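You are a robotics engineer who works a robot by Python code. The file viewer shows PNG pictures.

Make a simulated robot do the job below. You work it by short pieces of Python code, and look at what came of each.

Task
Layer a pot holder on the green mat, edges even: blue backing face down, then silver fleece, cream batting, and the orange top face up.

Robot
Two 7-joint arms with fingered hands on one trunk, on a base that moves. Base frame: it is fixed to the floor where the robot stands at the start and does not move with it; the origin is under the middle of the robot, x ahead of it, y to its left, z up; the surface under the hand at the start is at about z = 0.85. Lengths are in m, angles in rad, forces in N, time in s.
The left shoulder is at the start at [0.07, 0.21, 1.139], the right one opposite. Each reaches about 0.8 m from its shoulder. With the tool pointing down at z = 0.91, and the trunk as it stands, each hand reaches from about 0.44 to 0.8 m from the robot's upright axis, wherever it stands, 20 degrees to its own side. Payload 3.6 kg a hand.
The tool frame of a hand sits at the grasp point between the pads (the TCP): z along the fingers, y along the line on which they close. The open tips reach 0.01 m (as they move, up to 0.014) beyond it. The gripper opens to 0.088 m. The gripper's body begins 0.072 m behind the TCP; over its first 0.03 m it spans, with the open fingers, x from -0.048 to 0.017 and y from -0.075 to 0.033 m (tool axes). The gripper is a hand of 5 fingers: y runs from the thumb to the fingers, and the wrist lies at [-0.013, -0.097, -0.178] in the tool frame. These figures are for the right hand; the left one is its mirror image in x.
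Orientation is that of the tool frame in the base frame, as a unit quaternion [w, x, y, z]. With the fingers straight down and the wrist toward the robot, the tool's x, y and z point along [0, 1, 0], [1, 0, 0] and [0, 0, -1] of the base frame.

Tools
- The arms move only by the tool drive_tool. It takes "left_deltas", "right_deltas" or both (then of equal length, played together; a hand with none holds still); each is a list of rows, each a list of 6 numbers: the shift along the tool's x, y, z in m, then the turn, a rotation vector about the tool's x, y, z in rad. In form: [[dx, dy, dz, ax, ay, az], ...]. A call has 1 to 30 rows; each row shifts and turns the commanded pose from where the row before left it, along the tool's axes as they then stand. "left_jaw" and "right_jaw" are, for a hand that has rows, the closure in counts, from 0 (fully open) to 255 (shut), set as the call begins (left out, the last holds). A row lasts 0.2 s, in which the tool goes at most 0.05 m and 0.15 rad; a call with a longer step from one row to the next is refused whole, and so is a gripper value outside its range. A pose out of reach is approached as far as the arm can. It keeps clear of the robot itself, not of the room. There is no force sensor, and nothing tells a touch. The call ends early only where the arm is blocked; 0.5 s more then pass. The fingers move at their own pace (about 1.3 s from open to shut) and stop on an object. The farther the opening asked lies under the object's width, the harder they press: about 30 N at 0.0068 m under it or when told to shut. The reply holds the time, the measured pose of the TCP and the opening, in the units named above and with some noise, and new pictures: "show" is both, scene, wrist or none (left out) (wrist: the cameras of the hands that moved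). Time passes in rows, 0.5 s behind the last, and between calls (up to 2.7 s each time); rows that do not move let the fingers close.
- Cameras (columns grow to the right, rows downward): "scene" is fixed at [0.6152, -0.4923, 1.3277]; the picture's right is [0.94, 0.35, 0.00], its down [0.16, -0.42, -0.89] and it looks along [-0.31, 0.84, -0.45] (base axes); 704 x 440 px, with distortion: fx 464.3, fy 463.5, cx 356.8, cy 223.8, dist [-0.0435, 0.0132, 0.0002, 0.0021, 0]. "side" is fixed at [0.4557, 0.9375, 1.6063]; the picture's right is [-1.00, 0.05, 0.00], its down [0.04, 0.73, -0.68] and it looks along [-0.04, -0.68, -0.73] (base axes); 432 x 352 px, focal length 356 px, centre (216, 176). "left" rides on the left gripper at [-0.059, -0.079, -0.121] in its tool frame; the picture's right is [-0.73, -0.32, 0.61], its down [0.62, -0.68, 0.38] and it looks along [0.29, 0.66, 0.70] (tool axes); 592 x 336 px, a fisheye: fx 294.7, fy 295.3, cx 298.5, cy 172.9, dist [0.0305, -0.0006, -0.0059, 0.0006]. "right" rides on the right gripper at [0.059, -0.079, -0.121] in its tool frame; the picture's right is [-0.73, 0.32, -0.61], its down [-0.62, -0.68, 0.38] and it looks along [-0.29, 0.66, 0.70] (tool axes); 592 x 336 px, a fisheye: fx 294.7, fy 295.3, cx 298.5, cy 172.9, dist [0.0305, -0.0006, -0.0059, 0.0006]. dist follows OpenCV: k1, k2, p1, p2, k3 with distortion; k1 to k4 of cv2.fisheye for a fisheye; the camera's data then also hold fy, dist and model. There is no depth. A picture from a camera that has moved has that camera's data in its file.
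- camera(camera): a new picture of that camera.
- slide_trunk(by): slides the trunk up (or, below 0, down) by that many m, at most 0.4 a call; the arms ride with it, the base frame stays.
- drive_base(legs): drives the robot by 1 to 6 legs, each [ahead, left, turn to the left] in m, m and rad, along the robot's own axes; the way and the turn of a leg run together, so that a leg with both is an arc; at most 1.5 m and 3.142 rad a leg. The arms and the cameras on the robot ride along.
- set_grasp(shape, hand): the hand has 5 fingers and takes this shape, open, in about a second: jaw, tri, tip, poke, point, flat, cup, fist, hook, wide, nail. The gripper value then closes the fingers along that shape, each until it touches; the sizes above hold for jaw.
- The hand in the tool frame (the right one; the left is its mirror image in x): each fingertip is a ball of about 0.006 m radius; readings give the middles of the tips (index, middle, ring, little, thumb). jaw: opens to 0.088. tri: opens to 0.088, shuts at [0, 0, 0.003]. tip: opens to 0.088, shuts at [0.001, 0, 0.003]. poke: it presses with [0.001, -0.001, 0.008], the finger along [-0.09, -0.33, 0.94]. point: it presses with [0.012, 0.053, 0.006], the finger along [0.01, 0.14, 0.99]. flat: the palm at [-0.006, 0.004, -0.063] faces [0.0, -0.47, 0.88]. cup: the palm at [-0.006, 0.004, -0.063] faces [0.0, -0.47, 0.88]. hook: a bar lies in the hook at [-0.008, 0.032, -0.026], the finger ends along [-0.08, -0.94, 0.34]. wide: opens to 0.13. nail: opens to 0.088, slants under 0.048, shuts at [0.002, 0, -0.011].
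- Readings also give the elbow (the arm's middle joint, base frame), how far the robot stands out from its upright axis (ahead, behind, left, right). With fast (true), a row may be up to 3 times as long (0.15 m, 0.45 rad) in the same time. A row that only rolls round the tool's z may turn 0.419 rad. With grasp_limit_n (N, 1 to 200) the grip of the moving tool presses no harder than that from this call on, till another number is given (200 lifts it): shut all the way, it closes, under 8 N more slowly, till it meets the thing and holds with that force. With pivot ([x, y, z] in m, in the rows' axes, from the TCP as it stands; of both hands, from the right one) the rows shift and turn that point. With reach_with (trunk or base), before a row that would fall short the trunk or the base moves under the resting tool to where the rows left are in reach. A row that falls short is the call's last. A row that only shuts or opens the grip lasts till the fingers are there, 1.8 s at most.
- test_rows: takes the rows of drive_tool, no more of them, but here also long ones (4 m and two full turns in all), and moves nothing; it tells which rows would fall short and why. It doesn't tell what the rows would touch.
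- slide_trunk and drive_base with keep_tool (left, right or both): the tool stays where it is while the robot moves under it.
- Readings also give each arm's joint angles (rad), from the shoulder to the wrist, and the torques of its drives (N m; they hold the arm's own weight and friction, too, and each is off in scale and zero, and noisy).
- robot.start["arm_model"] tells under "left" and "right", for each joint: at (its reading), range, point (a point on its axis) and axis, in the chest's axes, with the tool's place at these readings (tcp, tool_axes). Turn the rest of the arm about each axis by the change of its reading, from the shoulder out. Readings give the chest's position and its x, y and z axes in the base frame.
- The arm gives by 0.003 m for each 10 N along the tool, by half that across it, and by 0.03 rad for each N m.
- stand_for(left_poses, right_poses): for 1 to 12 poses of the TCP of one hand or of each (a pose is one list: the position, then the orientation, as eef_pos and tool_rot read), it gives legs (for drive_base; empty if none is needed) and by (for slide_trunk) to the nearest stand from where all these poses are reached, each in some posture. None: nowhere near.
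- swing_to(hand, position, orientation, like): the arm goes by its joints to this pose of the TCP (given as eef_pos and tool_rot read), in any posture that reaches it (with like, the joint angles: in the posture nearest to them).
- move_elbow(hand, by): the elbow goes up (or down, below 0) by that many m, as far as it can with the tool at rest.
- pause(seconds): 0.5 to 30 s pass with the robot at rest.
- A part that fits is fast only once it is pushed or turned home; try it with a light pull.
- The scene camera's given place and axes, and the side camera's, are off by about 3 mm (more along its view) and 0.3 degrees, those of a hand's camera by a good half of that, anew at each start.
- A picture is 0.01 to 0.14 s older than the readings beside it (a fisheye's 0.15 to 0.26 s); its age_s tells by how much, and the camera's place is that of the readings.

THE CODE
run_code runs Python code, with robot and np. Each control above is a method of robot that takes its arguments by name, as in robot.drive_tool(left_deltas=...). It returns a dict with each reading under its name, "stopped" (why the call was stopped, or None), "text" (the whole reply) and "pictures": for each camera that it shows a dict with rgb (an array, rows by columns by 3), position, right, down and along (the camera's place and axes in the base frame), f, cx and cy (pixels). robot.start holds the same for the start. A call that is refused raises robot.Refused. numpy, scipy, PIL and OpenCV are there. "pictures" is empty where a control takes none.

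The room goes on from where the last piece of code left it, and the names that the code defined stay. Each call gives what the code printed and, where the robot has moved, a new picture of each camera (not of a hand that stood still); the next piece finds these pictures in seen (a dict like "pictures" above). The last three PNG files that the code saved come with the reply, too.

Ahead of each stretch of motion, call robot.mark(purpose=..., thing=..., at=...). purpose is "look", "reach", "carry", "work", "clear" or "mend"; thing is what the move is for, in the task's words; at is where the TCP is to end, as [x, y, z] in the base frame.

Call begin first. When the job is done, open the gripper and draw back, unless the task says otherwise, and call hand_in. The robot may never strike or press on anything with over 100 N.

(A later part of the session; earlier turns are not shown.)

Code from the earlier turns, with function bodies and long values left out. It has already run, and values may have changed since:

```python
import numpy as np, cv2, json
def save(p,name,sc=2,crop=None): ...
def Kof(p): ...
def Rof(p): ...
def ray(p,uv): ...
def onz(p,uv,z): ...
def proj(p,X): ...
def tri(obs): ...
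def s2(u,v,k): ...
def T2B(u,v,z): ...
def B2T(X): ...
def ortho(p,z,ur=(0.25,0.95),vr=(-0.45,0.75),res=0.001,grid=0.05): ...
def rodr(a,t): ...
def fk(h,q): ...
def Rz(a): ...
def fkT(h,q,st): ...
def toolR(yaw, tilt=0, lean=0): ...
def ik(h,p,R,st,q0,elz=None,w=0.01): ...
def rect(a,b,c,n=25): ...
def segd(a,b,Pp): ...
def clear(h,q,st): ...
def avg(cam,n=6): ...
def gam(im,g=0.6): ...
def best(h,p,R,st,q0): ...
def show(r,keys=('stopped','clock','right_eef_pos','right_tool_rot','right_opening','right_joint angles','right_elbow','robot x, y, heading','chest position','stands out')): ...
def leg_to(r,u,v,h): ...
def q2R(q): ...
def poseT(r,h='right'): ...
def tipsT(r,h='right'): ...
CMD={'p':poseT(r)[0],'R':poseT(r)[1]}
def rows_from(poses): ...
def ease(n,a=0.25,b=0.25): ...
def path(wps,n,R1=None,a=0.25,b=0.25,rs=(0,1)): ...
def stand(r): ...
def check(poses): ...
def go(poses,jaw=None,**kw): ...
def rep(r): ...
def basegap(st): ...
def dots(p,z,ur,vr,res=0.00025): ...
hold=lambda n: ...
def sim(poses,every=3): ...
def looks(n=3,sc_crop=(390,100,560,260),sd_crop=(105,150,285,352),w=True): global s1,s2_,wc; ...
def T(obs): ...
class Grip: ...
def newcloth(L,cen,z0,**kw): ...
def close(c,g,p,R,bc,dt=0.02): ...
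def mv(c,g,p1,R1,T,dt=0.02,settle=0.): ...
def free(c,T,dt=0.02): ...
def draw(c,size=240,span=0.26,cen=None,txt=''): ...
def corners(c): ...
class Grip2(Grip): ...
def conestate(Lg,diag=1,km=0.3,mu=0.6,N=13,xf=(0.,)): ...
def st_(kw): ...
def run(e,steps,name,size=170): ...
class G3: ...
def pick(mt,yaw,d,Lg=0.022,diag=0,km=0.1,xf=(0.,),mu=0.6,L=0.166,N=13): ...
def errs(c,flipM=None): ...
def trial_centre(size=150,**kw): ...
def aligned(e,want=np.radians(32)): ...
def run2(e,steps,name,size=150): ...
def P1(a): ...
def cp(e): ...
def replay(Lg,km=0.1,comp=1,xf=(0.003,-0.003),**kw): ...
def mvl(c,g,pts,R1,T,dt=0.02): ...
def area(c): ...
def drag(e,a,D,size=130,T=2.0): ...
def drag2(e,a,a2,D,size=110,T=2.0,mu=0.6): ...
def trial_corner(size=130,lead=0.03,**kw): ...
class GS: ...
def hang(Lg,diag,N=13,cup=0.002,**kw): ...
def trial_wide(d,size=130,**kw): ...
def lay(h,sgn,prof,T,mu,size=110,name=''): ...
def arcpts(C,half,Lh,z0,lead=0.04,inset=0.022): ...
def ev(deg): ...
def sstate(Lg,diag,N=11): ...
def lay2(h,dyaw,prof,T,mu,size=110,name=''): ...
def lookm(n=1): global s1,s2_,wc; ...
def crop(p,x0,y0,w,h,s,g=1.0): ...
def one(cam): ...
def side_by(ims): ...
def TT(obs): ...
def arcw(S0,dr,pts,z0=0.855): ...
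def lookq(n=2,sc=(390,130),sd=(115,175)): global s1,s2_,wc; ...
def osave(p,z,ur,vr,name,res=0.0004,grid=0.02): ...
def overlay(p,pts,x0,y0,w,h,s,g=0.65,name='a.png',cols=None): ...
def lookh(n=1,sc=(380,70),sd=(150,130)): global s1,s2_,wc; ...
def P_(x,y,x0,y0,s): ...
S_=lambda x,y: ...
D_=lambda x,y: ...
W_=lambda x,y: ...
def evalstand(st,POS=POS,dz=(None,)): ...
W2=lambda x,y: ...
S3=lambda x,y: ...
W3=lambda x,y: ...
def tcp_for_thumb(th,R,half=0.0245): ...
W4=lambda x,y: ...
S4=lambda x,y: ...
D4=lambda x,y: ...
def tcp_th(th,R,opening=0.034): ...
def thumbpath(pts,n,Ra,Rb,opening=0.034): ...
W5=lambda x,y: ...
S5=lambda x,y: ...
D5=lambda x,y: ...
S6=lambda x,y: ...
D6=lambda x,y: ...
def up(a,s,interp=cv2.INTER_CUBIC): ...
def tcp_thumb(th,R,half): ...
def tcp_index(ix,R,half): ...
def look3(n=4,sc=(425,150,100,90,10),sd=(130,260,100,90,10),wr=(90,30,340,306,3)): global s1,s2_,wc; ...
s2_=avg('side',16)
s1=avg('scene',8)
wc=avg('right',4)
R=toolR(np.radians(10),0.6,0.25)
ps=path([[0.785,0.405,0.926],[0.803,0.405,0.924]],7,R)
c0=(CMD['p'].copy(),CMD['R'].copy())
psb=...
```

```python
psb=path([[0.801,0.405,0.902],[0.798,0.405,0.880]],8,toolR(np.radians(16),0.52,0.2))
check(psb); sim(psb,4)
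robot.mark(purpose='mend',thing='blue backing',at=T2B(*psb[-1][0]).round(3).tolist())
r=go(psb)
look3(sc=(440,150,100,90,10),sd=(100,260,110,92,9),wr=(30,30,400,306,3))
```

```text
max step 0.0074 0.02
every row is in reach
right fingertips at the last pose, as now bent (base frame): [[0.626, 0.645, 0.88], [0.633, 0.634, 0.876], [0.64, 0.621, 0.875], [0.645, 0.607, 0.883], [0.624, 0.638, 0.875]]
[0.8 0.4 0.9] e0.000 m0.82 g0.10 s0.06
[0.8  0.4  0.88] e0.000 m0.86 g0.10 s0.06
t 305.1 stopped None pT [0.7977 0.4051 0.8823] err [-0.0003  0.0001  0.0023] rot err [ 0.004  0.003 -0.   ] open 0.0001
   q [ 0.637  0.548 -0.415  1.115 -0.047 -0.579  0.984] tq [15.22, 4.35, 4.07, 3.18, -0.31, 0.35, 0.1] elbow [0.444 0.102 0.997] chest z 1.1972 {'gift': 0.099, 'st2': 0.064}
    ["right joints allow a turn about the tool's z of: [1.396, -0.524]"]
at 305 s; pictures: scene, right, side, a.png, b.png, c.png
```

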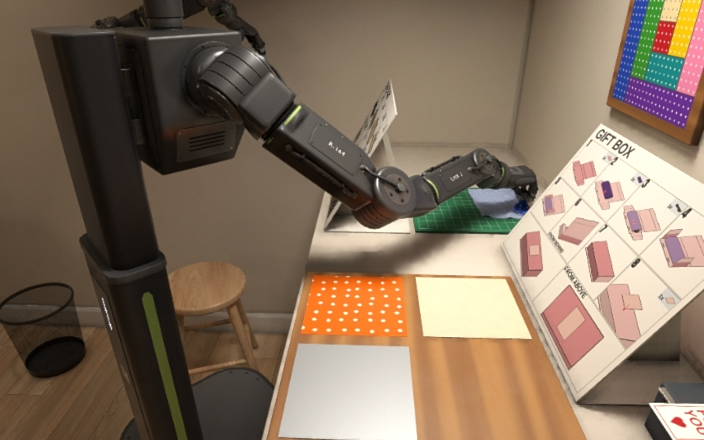

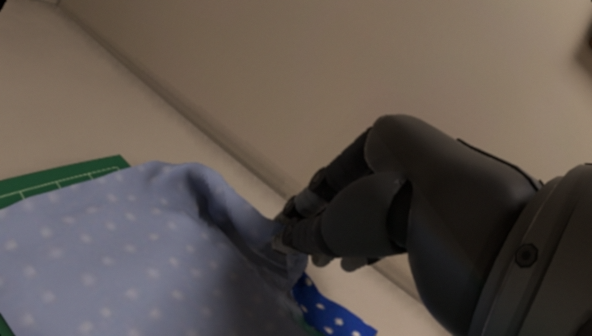

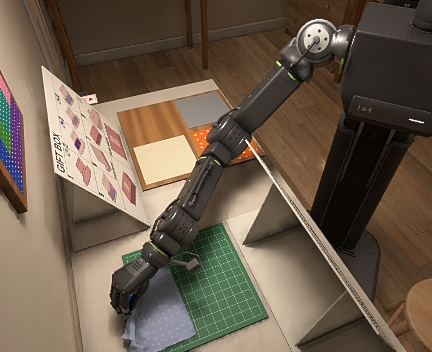

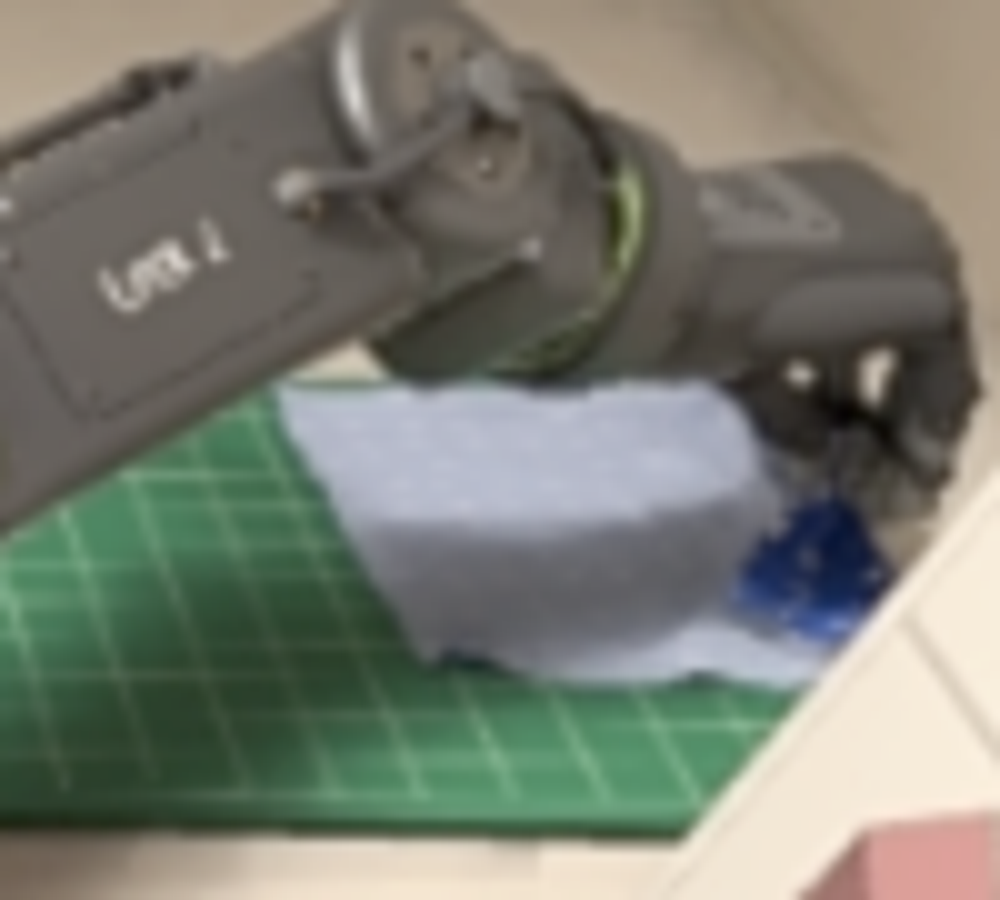

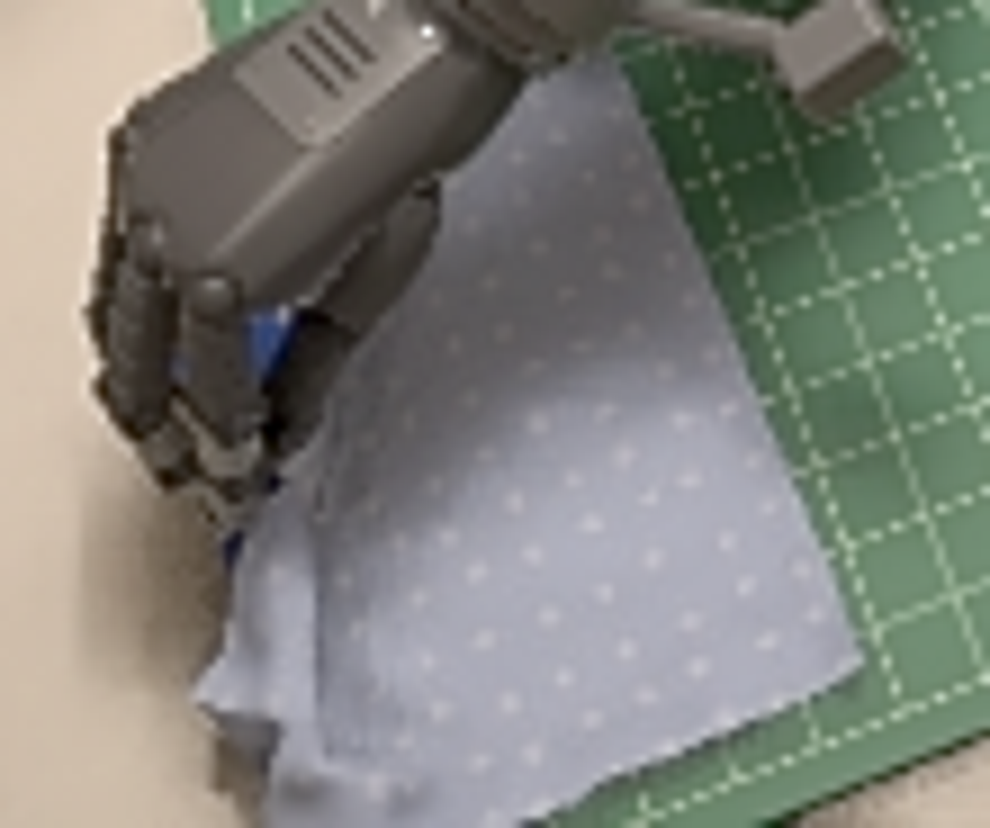

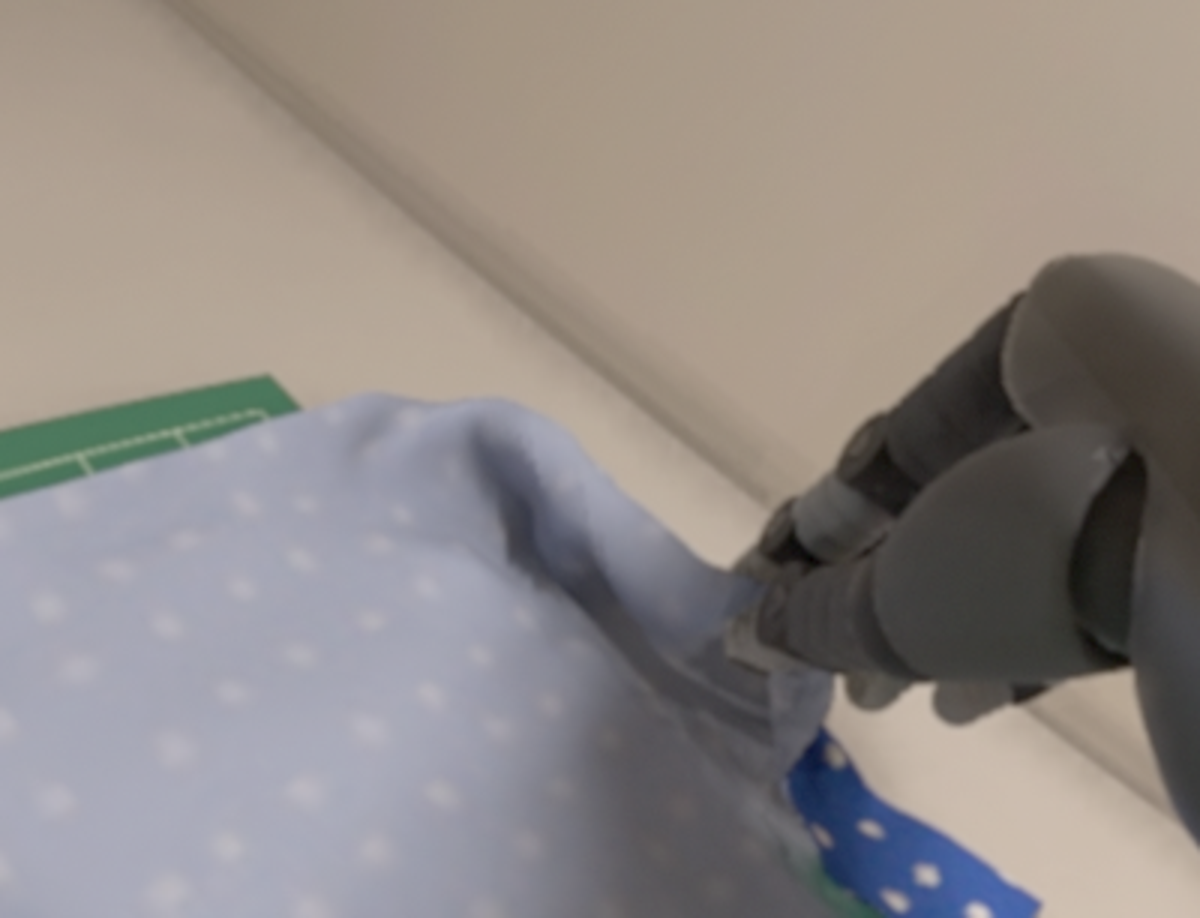

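```python
R0=CMD['R'].copy(); p0=CMD['p'].copy()
pe=p0+R0@np.array([0,0.02,0])+np.array([-0.004,0,0.004])
robot.mark(purpose='mend',thing='blue backing',at=T2B(0.715,0.39,0.895).round(3).tolist())
ps=path([pe],3,R0,a=0.1,b=0.1)
c0=(CMD['p'].copy(),CMD['R'].copy()); CMD['p'],CMD['R']=ps[-1]
R58=toolR(np.radians(58),0.0,0.0)
psb=path([[0.79,0.408,0.914],[0.745,0.40,0.915],[0.716,0.392,0.897]],11,R58)
CMD['p'],CMD['R']=c0
check(ps+psb); sim(ps+psb,3)
```

```text
max step 0.0135 0.105
every row is in reach
right fingertips at the last pose, as now bent (base frame): [[0.548, 0.604, 0.894], [0.561, 0.599, 0.894], [0.575, 0.593, 0.897], [0.587, 0.592, 0.908], [0.552, 0.596, 0.894]]
[0.81 0.41 0.89] e0.000 m0.87 g0.10 s0.06
[0.8  0.41 0.91] e0.000 m0.78 g0.10 s0.07
[0.76 0.4  0.91] e0.000 m0.61 g0.10 s0.08
[0.72 0.39 0.9 ] e0.000 m0.42 g0.11 s0.08
[0.72 0.39 0.9 ] e0.000 m0.40 g0.11 s0.08
at 305 s; pictures: scene, side
```

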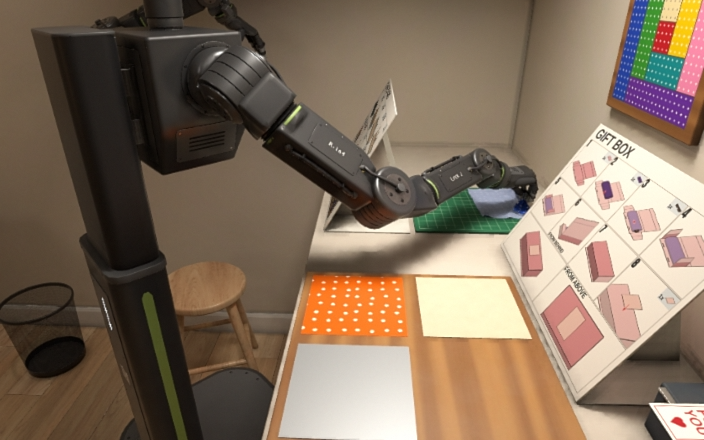

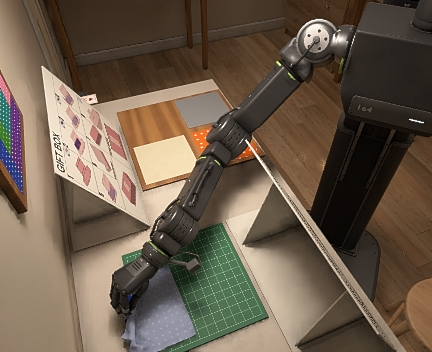

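```python
r=go(ps+psb,jaw=120)
print(tipsT(r))
look3(sc=(440,150,100,90,10),sd=(100,260,110,92,9),wr=(60,0,400,336,3))
```

```text
t 308.2 stopped None pT [0.7147 0.3914 0.8982] err [-0.0013 -0.0006  0.0012] rot err [ 0.002 -0.002  0.   ] open 0.0466
   q [ 0.89   0.778 -0.744  1.197  1.052 -1.016 -0.051] tq [16.68, 4.97, 5.57, 1.66, 0.1, 0.3, 0.06] elbow [0.489 0.073 1.065] chest z 1.1972 {'gift': 0.111, 'st2': 0.082}
    ["right joints allow a turn about the tool's z of: [1.047, -0.698]"]
[[0.7256 0.4187 0.8956]
 [0.7381 0.411  0.895 ]
 [0.7495 0.404  0.898 ]
 [0.7631 0.3992 0.9083]
 [0.6992 0.366  0.8959]]
at 308 s; pictures: scene, right, side, a.png, b.png, c.png
```

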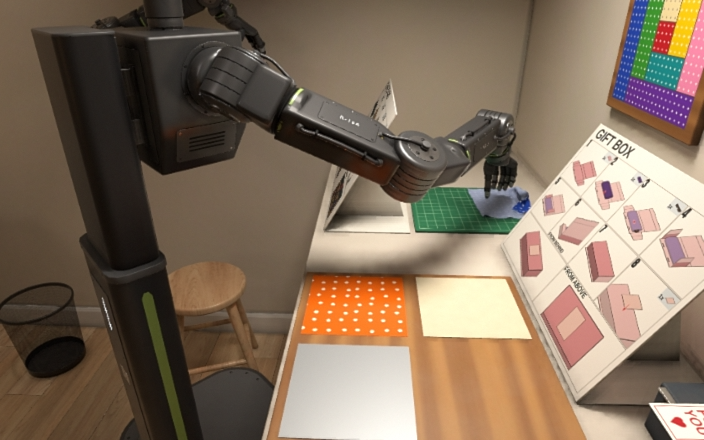

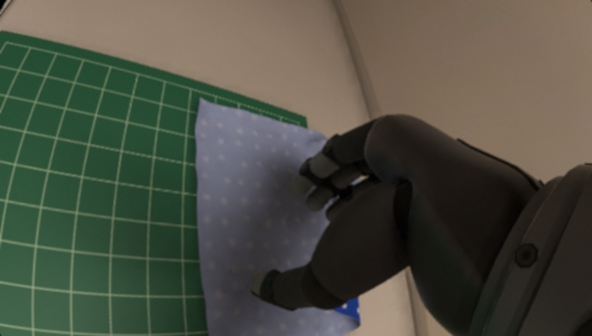

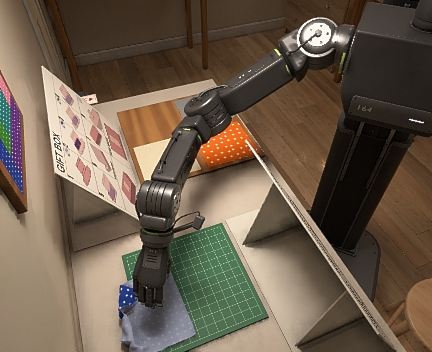

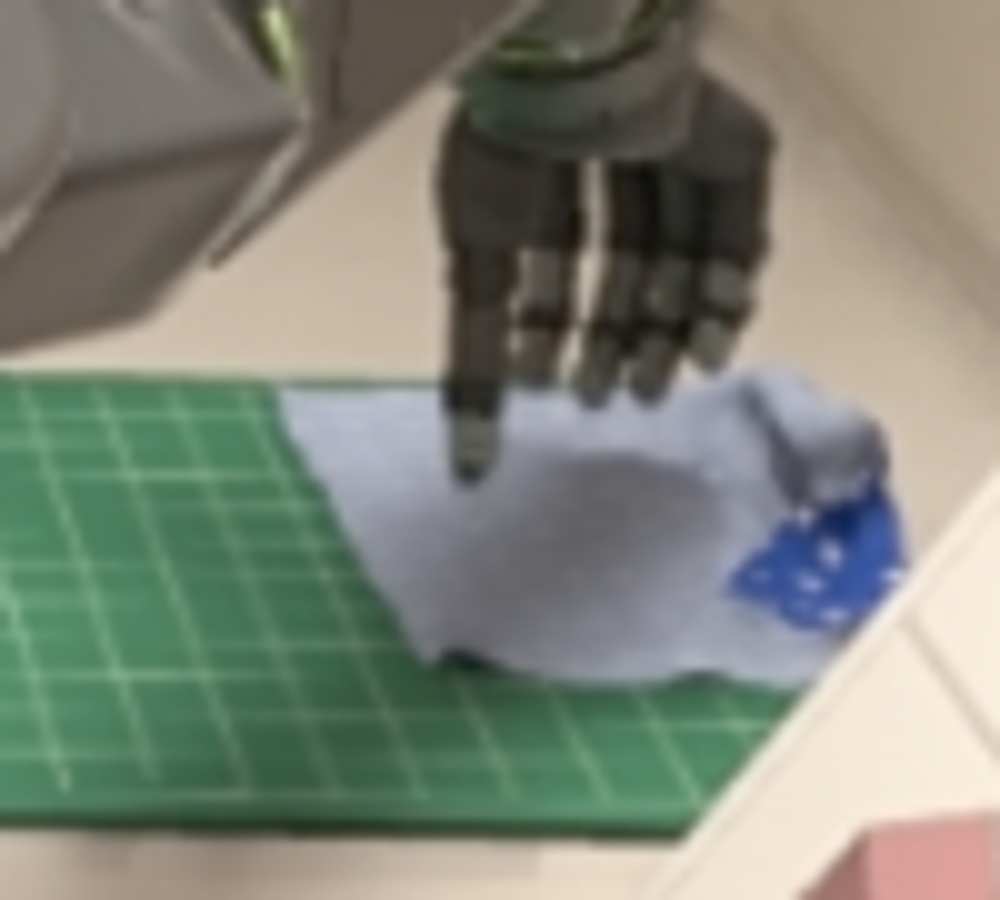

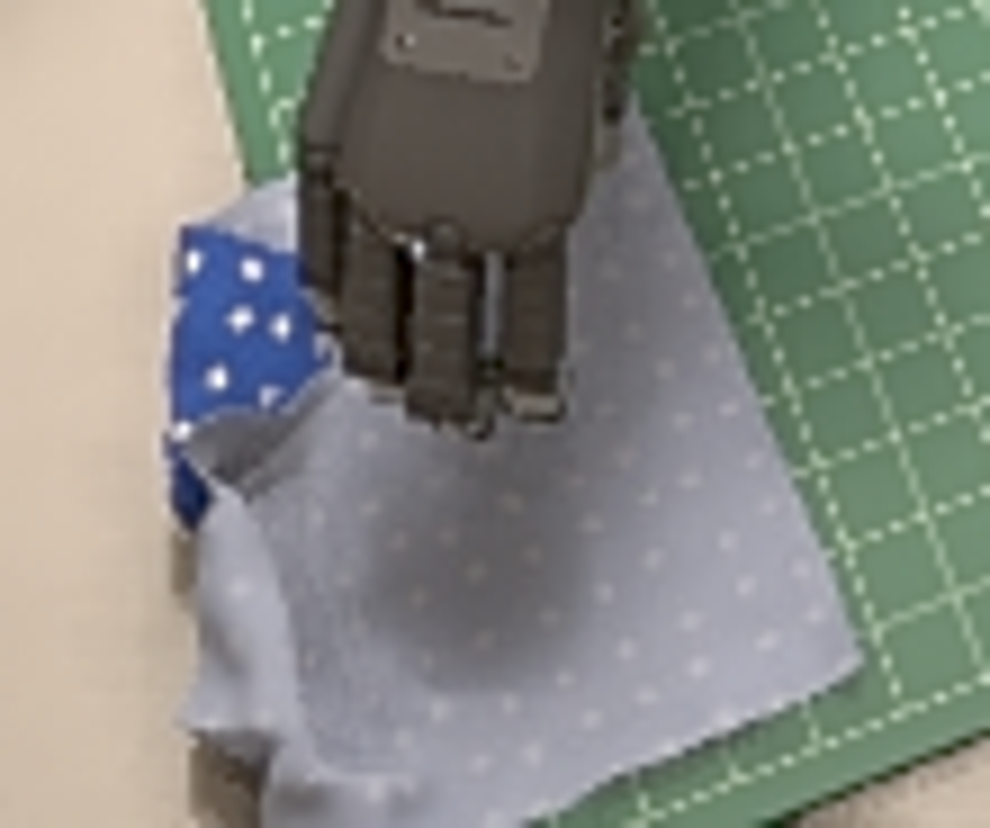

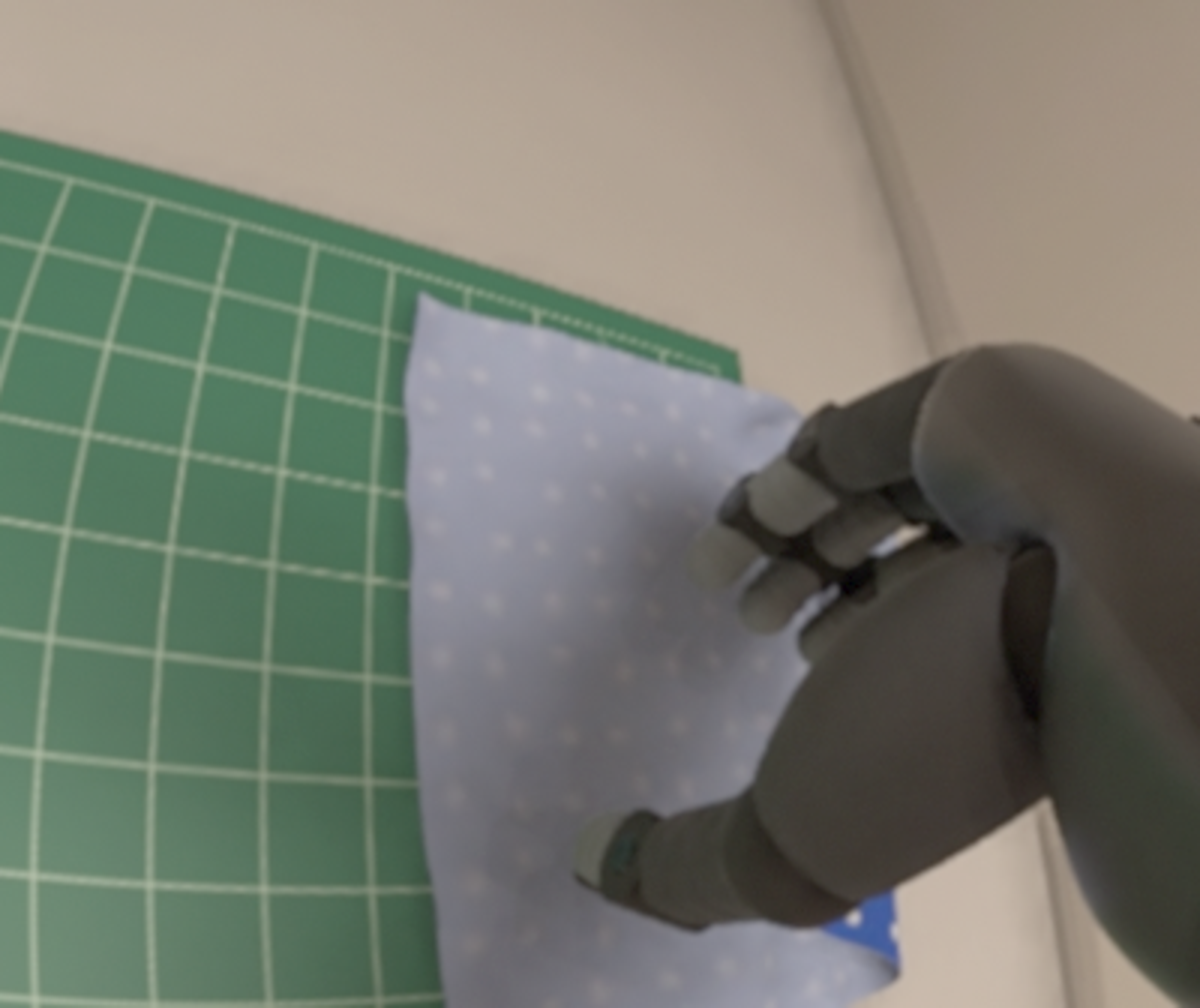

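```python
Rd=toolR(np.radians(58),0.012,0.0)
zc=0.8630
ps=path([[0.716,0.392,zc]],5,Rd,a=0.2,b=0.45)
robot.mark(purpose='mend',thing='blue backing',at=T2B(0.668,0.381,zc).round(3).tolist())
r=go(ps+[ps[-1]]); print(tipsT(r))
ps=path([[0.668,0.381,zc]],8,Rd)
check(ps); sim(ps,4)
r=go(ps); print(tipsT(r))
look3(sc=(430,150,100,90,10),sd=(110,260,110,92,9),wr=(60,0,400,336,3))
```

```text
t 309.7 stopped None pT [0.713  0.3913 0.8655] err [-0.003  -0.0007  0.0025] rot err [ 0.007 -0.005 -0.002] open 0.0471
   q [ 0.857  0.759 -0.778  1.143  1.059 -0.923 -0.073] tq [14.02, 4.57, 4.21, 1.62, -0.02, 0.12, 0.11] elbow [0.483 0.077 1.058] chest z 1.1977 {'gift': 0.098, 'st2': 0.084}
    ["right joints allow a turn about the tool's z of: [1.92, -0.698]"]
[[0.7238 0.4186 0.8631]
 [0.7363 0.4109 0.8625]
 [0.7477 0.4039 0.8656]
 [0.7613 0.3991 0.876 ]
 [0.6975 0.3658 0.863 ]]
max step 0.0082 0.0
every row is in reach
right fingertips at the last pose, as now bent (base frame): [[0.512, 0.603, 0.862], [0.525, 0.6, 0.862], [0.539, 0.597, 0.865], [0.552, 0.597, 0.875], [0.503, 0.545, 0.861]]
[0.69 0.39 0.86] e0.000 m0.50 g0.11 s0.09
[0.67 0.38 0.86] e0.000 m0.49 g0.12 s0.07
t 311.8 stopped None pT [0.6651 0.3793 0.8663] err [-0.0029 -0.0017  0.0033] rot err [ 0.007 -0.005 -0.002] open 0.0485
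   q [ 0.735  0.866 -0.771  1.44   0.967 -0.948  0.145] tq [12.64, 4.55, 4.88, 1.1, 0.11, 0.07, 0.06] elbow [0.479 0.036 1.054] chest z 1.1976 {'gift': 0.124, 'st2': 0.069}
    ["right joints allow a turn about the tool's z of: [0.873, -1.222]"]
[[0.6762 0.4073 0.8632]
 [0.6884 0.3989 0.8633]
 [0.6998 0.3919 0.8664]
 [0.7134 0.3871 0.8768]
 [0.6485 0.3531 0.8625]]
at 312 s; pictures: scene, right, side, a.png, b.png, c.png
```

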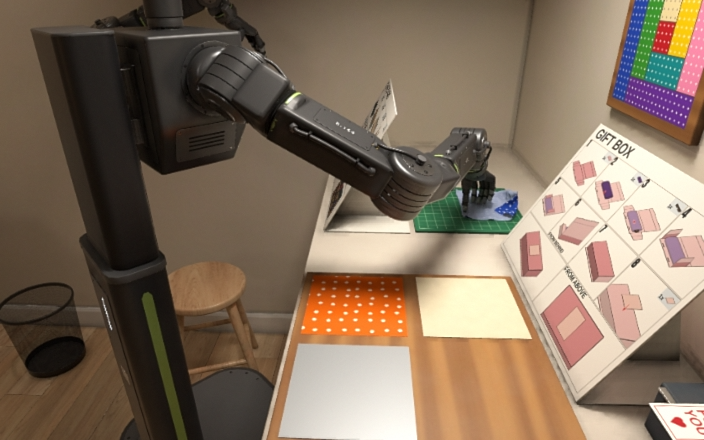

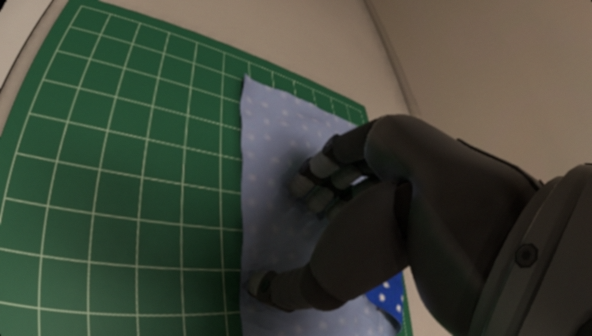

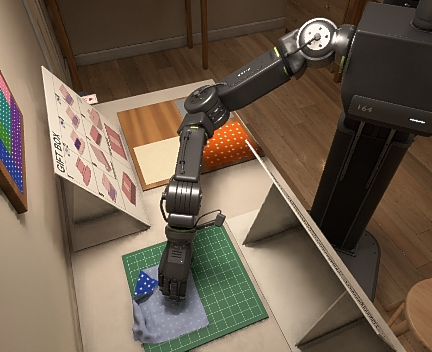

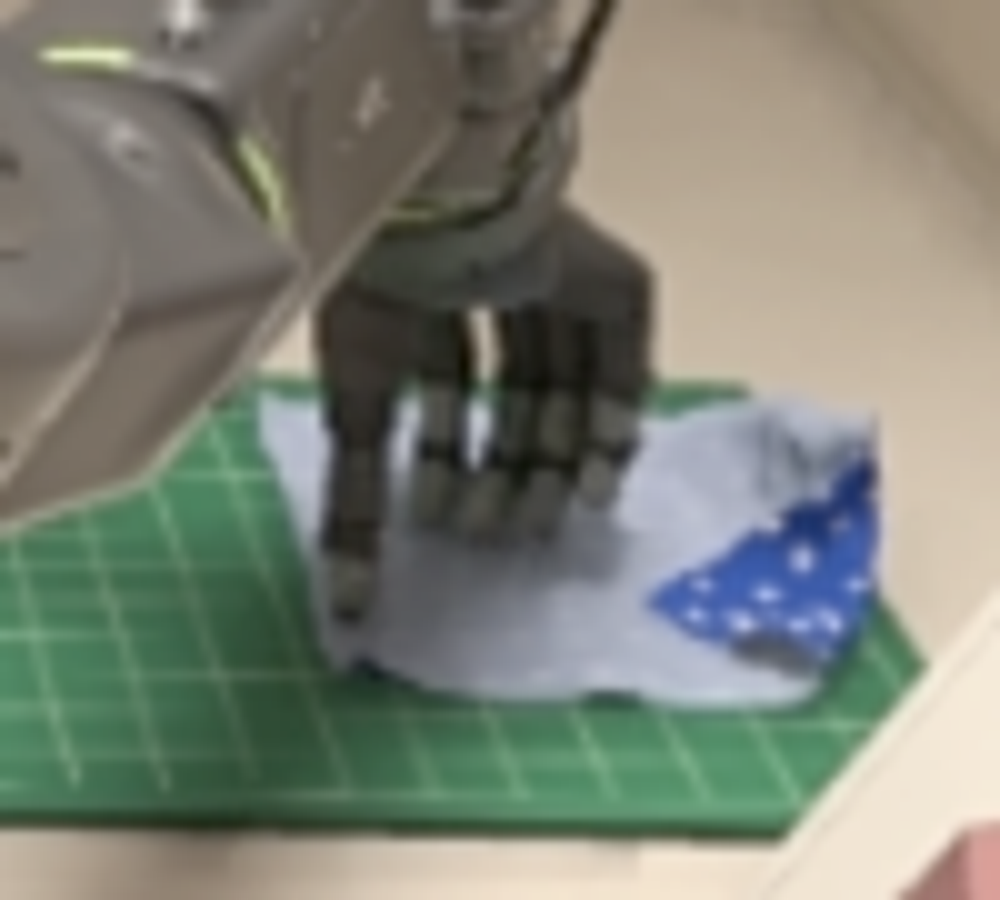

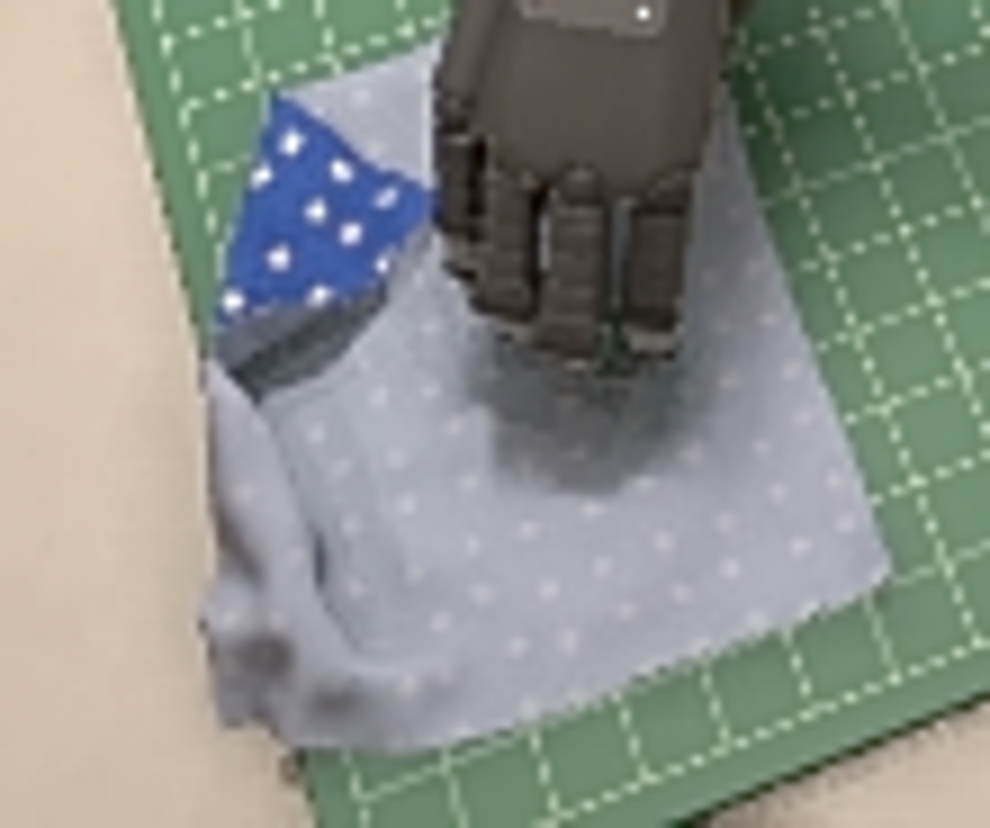

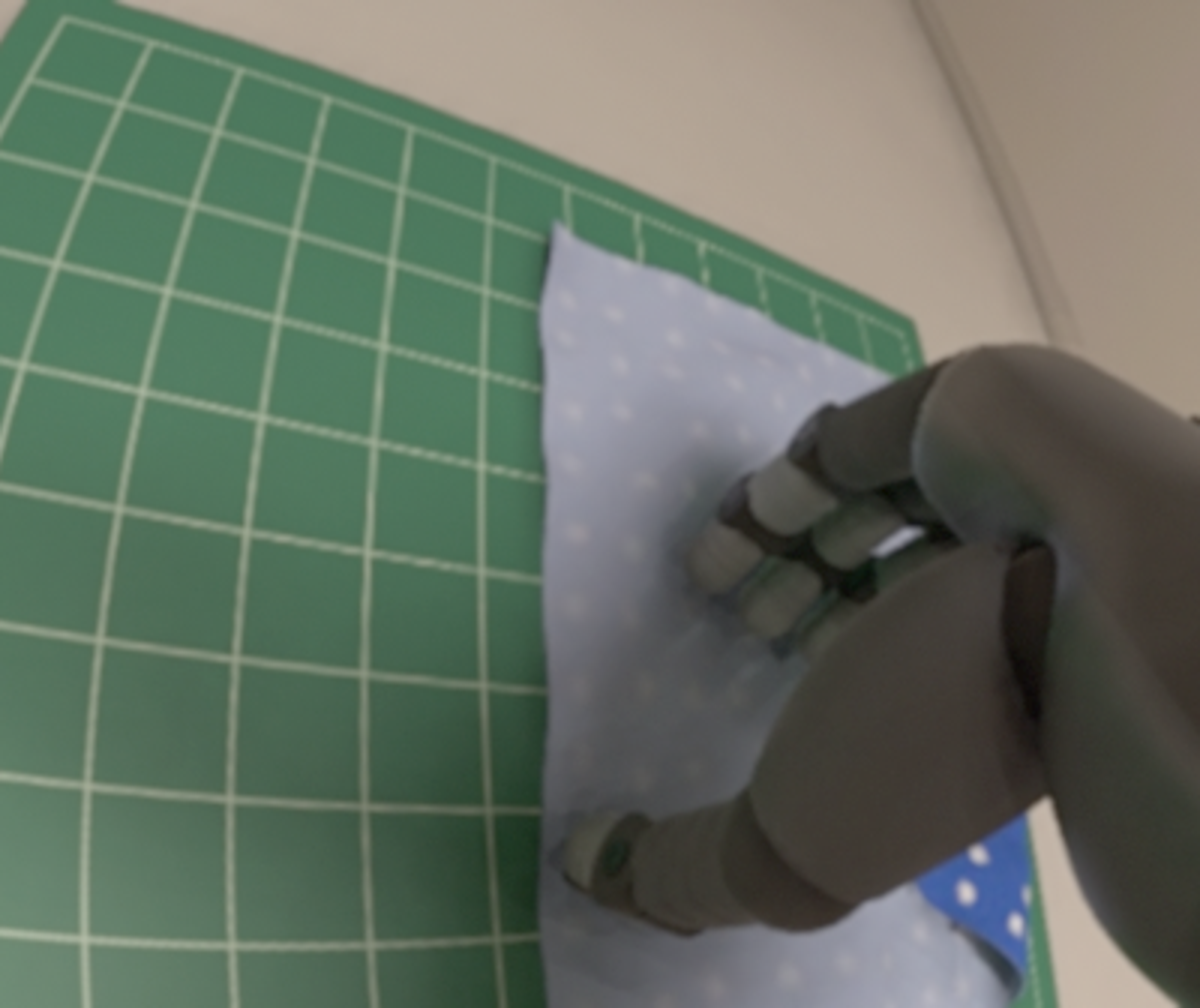

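```python
s2_=avg('side',16); s1=avg('scene',8)
crop(s2_,120,300,50,50,20,0.6).save('b.png')
crop(s1,485,178,45,48,20,0.7).save('a.png')
osave(s2_,0.856,(0.60,0.83),(0.28,0.53),'c.png',res=0.00025)
```

```text
at 312 s; pictures: b.png, a.png, c.png
```

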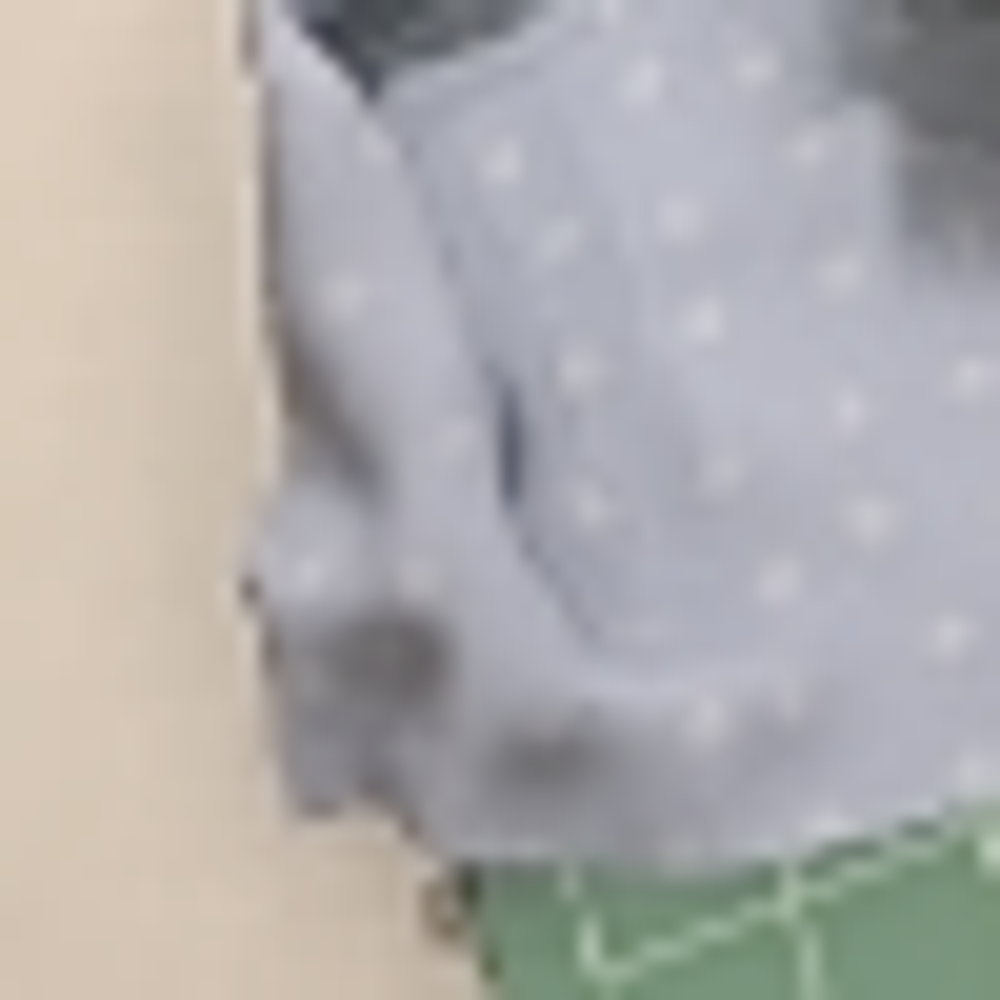

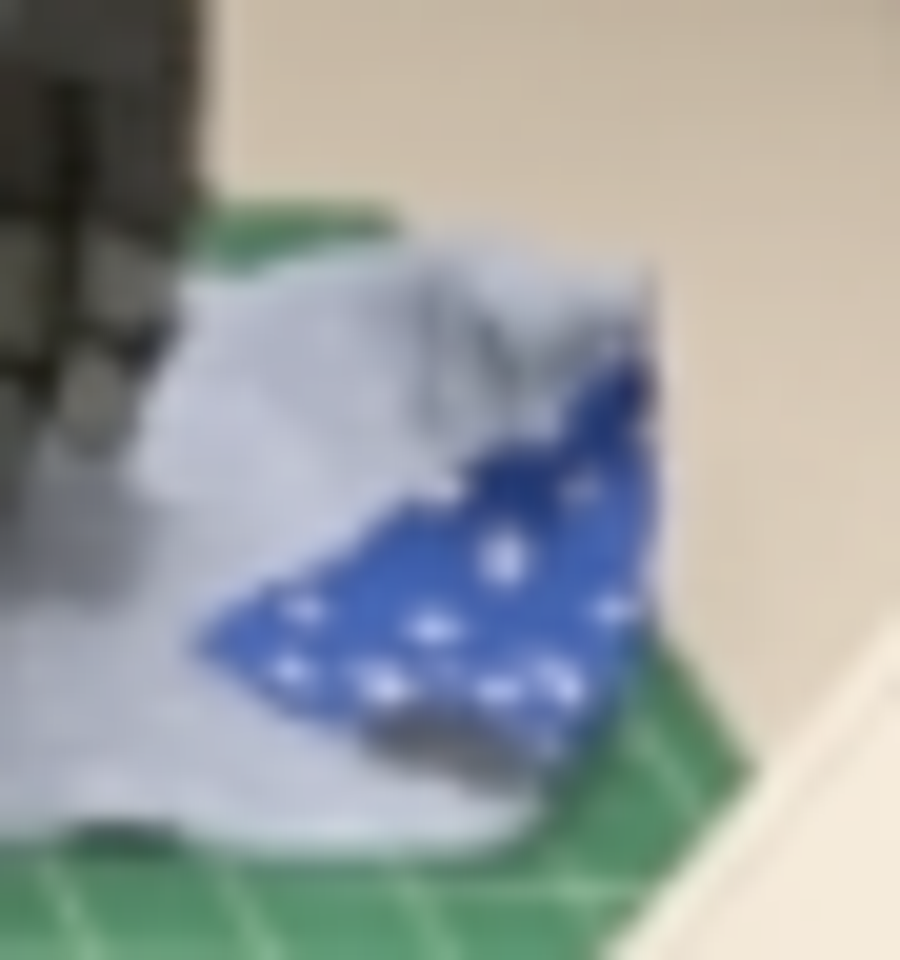

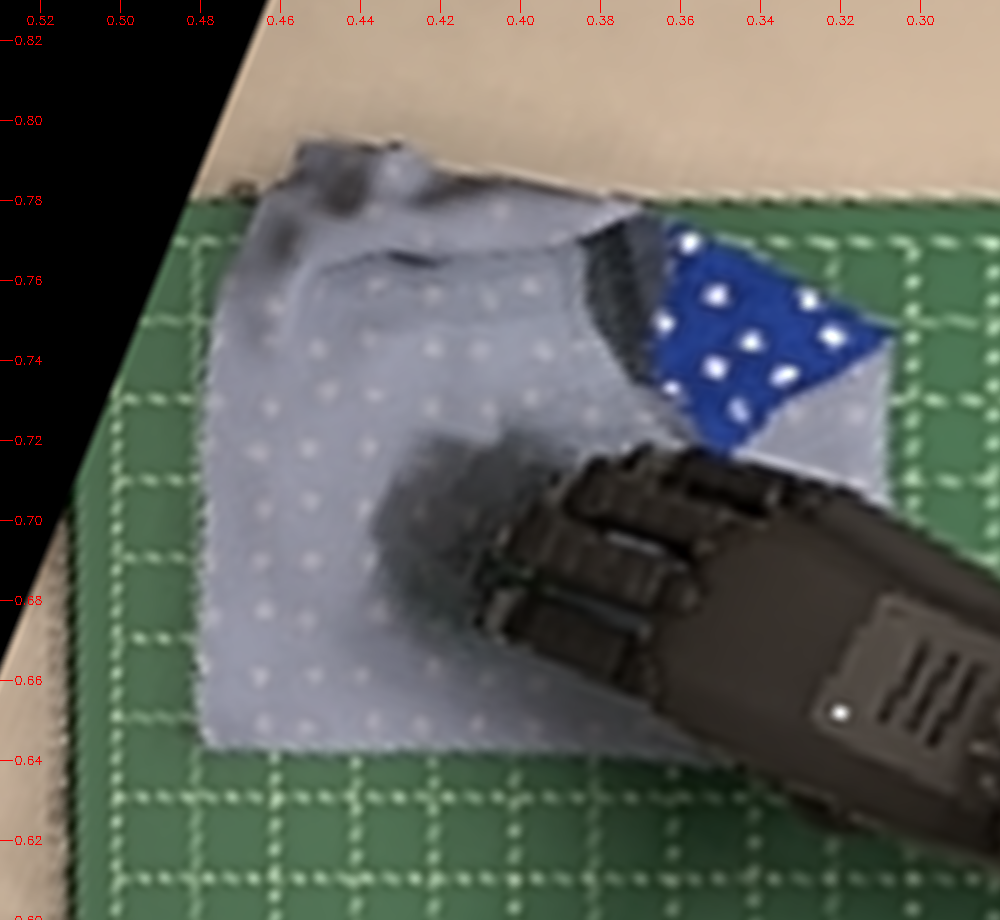

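```python
Rd=toolR(np.radians(66),0.0,0.0)
ps=path([[0.63,0.368,0.8622],[0.590,0.352,0.8622]],12,Rd,rs=(0.3,1))
check(ps); sim(ps,3)
```

```text
max step 0.0093 0.022
every row is in reach
right fingertips at the last pose, as now bent (base frame): [[0.443, 0.551, 0.861], [0.457, 0.549, 0.861], [0.471, 0.548, 0.864], [0.484, 0.55, 0.874], [0.442, 0.49, 0.861]]
[0.65 0.38 0.86] e0.000 m0.48 g0.12 s0.06
[0.63 0.37 0.86] e0.000 m0.48 g0.13 s0.04
[0.6  0.36 0.86] e0.000 m0.49 g0.14 s0.02
[0.59 0.35 0.86] e0.000 m0.50 g0.14 s0.01
at 312 s; pictures: scene, side
```

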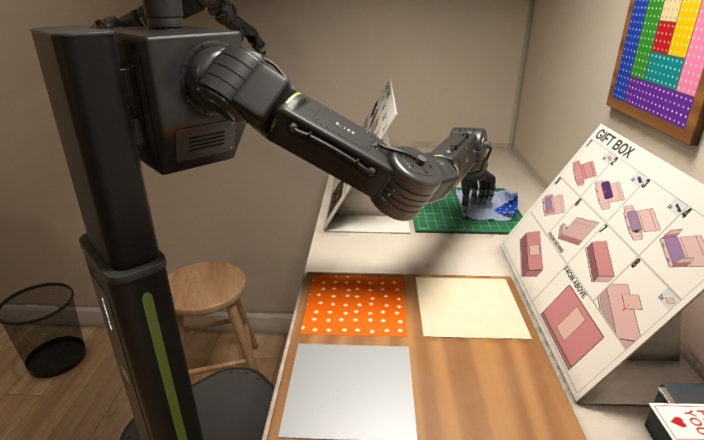

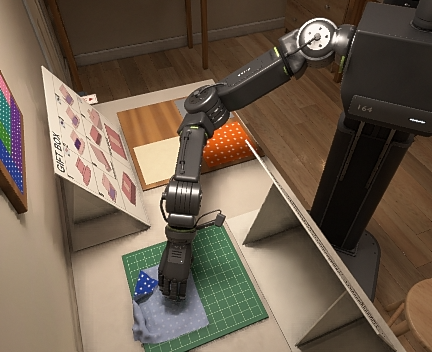

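```python
Rd=toolR(np.radians(64),0.0,0.0)
ps=path([[0.622,0.366,0.8622]],8,Rd,rs=(0.3,1))
check(ps); sim(ps,4)
robot.mark(purpose='mend',thing='blue backing',at=T2B(*ps[-1][0]).round(3).tolist())
r=go(ps); print(tipsT(r))
look3(6,sc=(420,150,100,90,10),sd=(120,255,110,95,9),wr=(60,0,400,336,3))
osave(s2_,0.856,(0.57,0.80),(0.26,0.52),'c.png',res=0.00025)
```

```text
max step 0.0081 0.025
every row is in reach
right fingertips at the last pose, as now bent (base frame): [[0.47, 0.575, 0.861], [0.484, 0.572, 0.861], [0.498, 0.571, 0.864], [0.511, 0.572, 0.874], [0.466, 0.514, 0.861]]
[0.64 0.37 0.86] e0.000 m0.48 g0.13 s0.05
[0.62 0.37 0.86] e0.000 m0.49 g0.13 s0.03
t 314.1 stopped None pT [0.6214 0.3639 0.8669] err [-0.0006 -0.0021  0.0047] rot err [-0.002 -0.002  0.001] open 0.0269
   q [ 0.642  0.962 -0.764  1.639  0.995 -0.937  0.159] tq [9.41, 5.23, 3.98, 1.45, 0.36, -0.18, 0.05] elbow [0.468 0.003 1.057] chest z 1.1976 {'gift': 0.134, 'st2': 0.03}
    ["right joints allow a turn about the tool's z of: [0.873, -1.222]"]
[[0.6264 0.3846 0.8638]
 [0.637  0.3765 0.864 ]
 [0.6476 0.3652 0.8666]
 [0.6595 0.3619 0.8765]
 [0.6115 0.3447 0.8632]]
at 314 s; pictures: scene, right, side, a.png, b.png, c.png
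```

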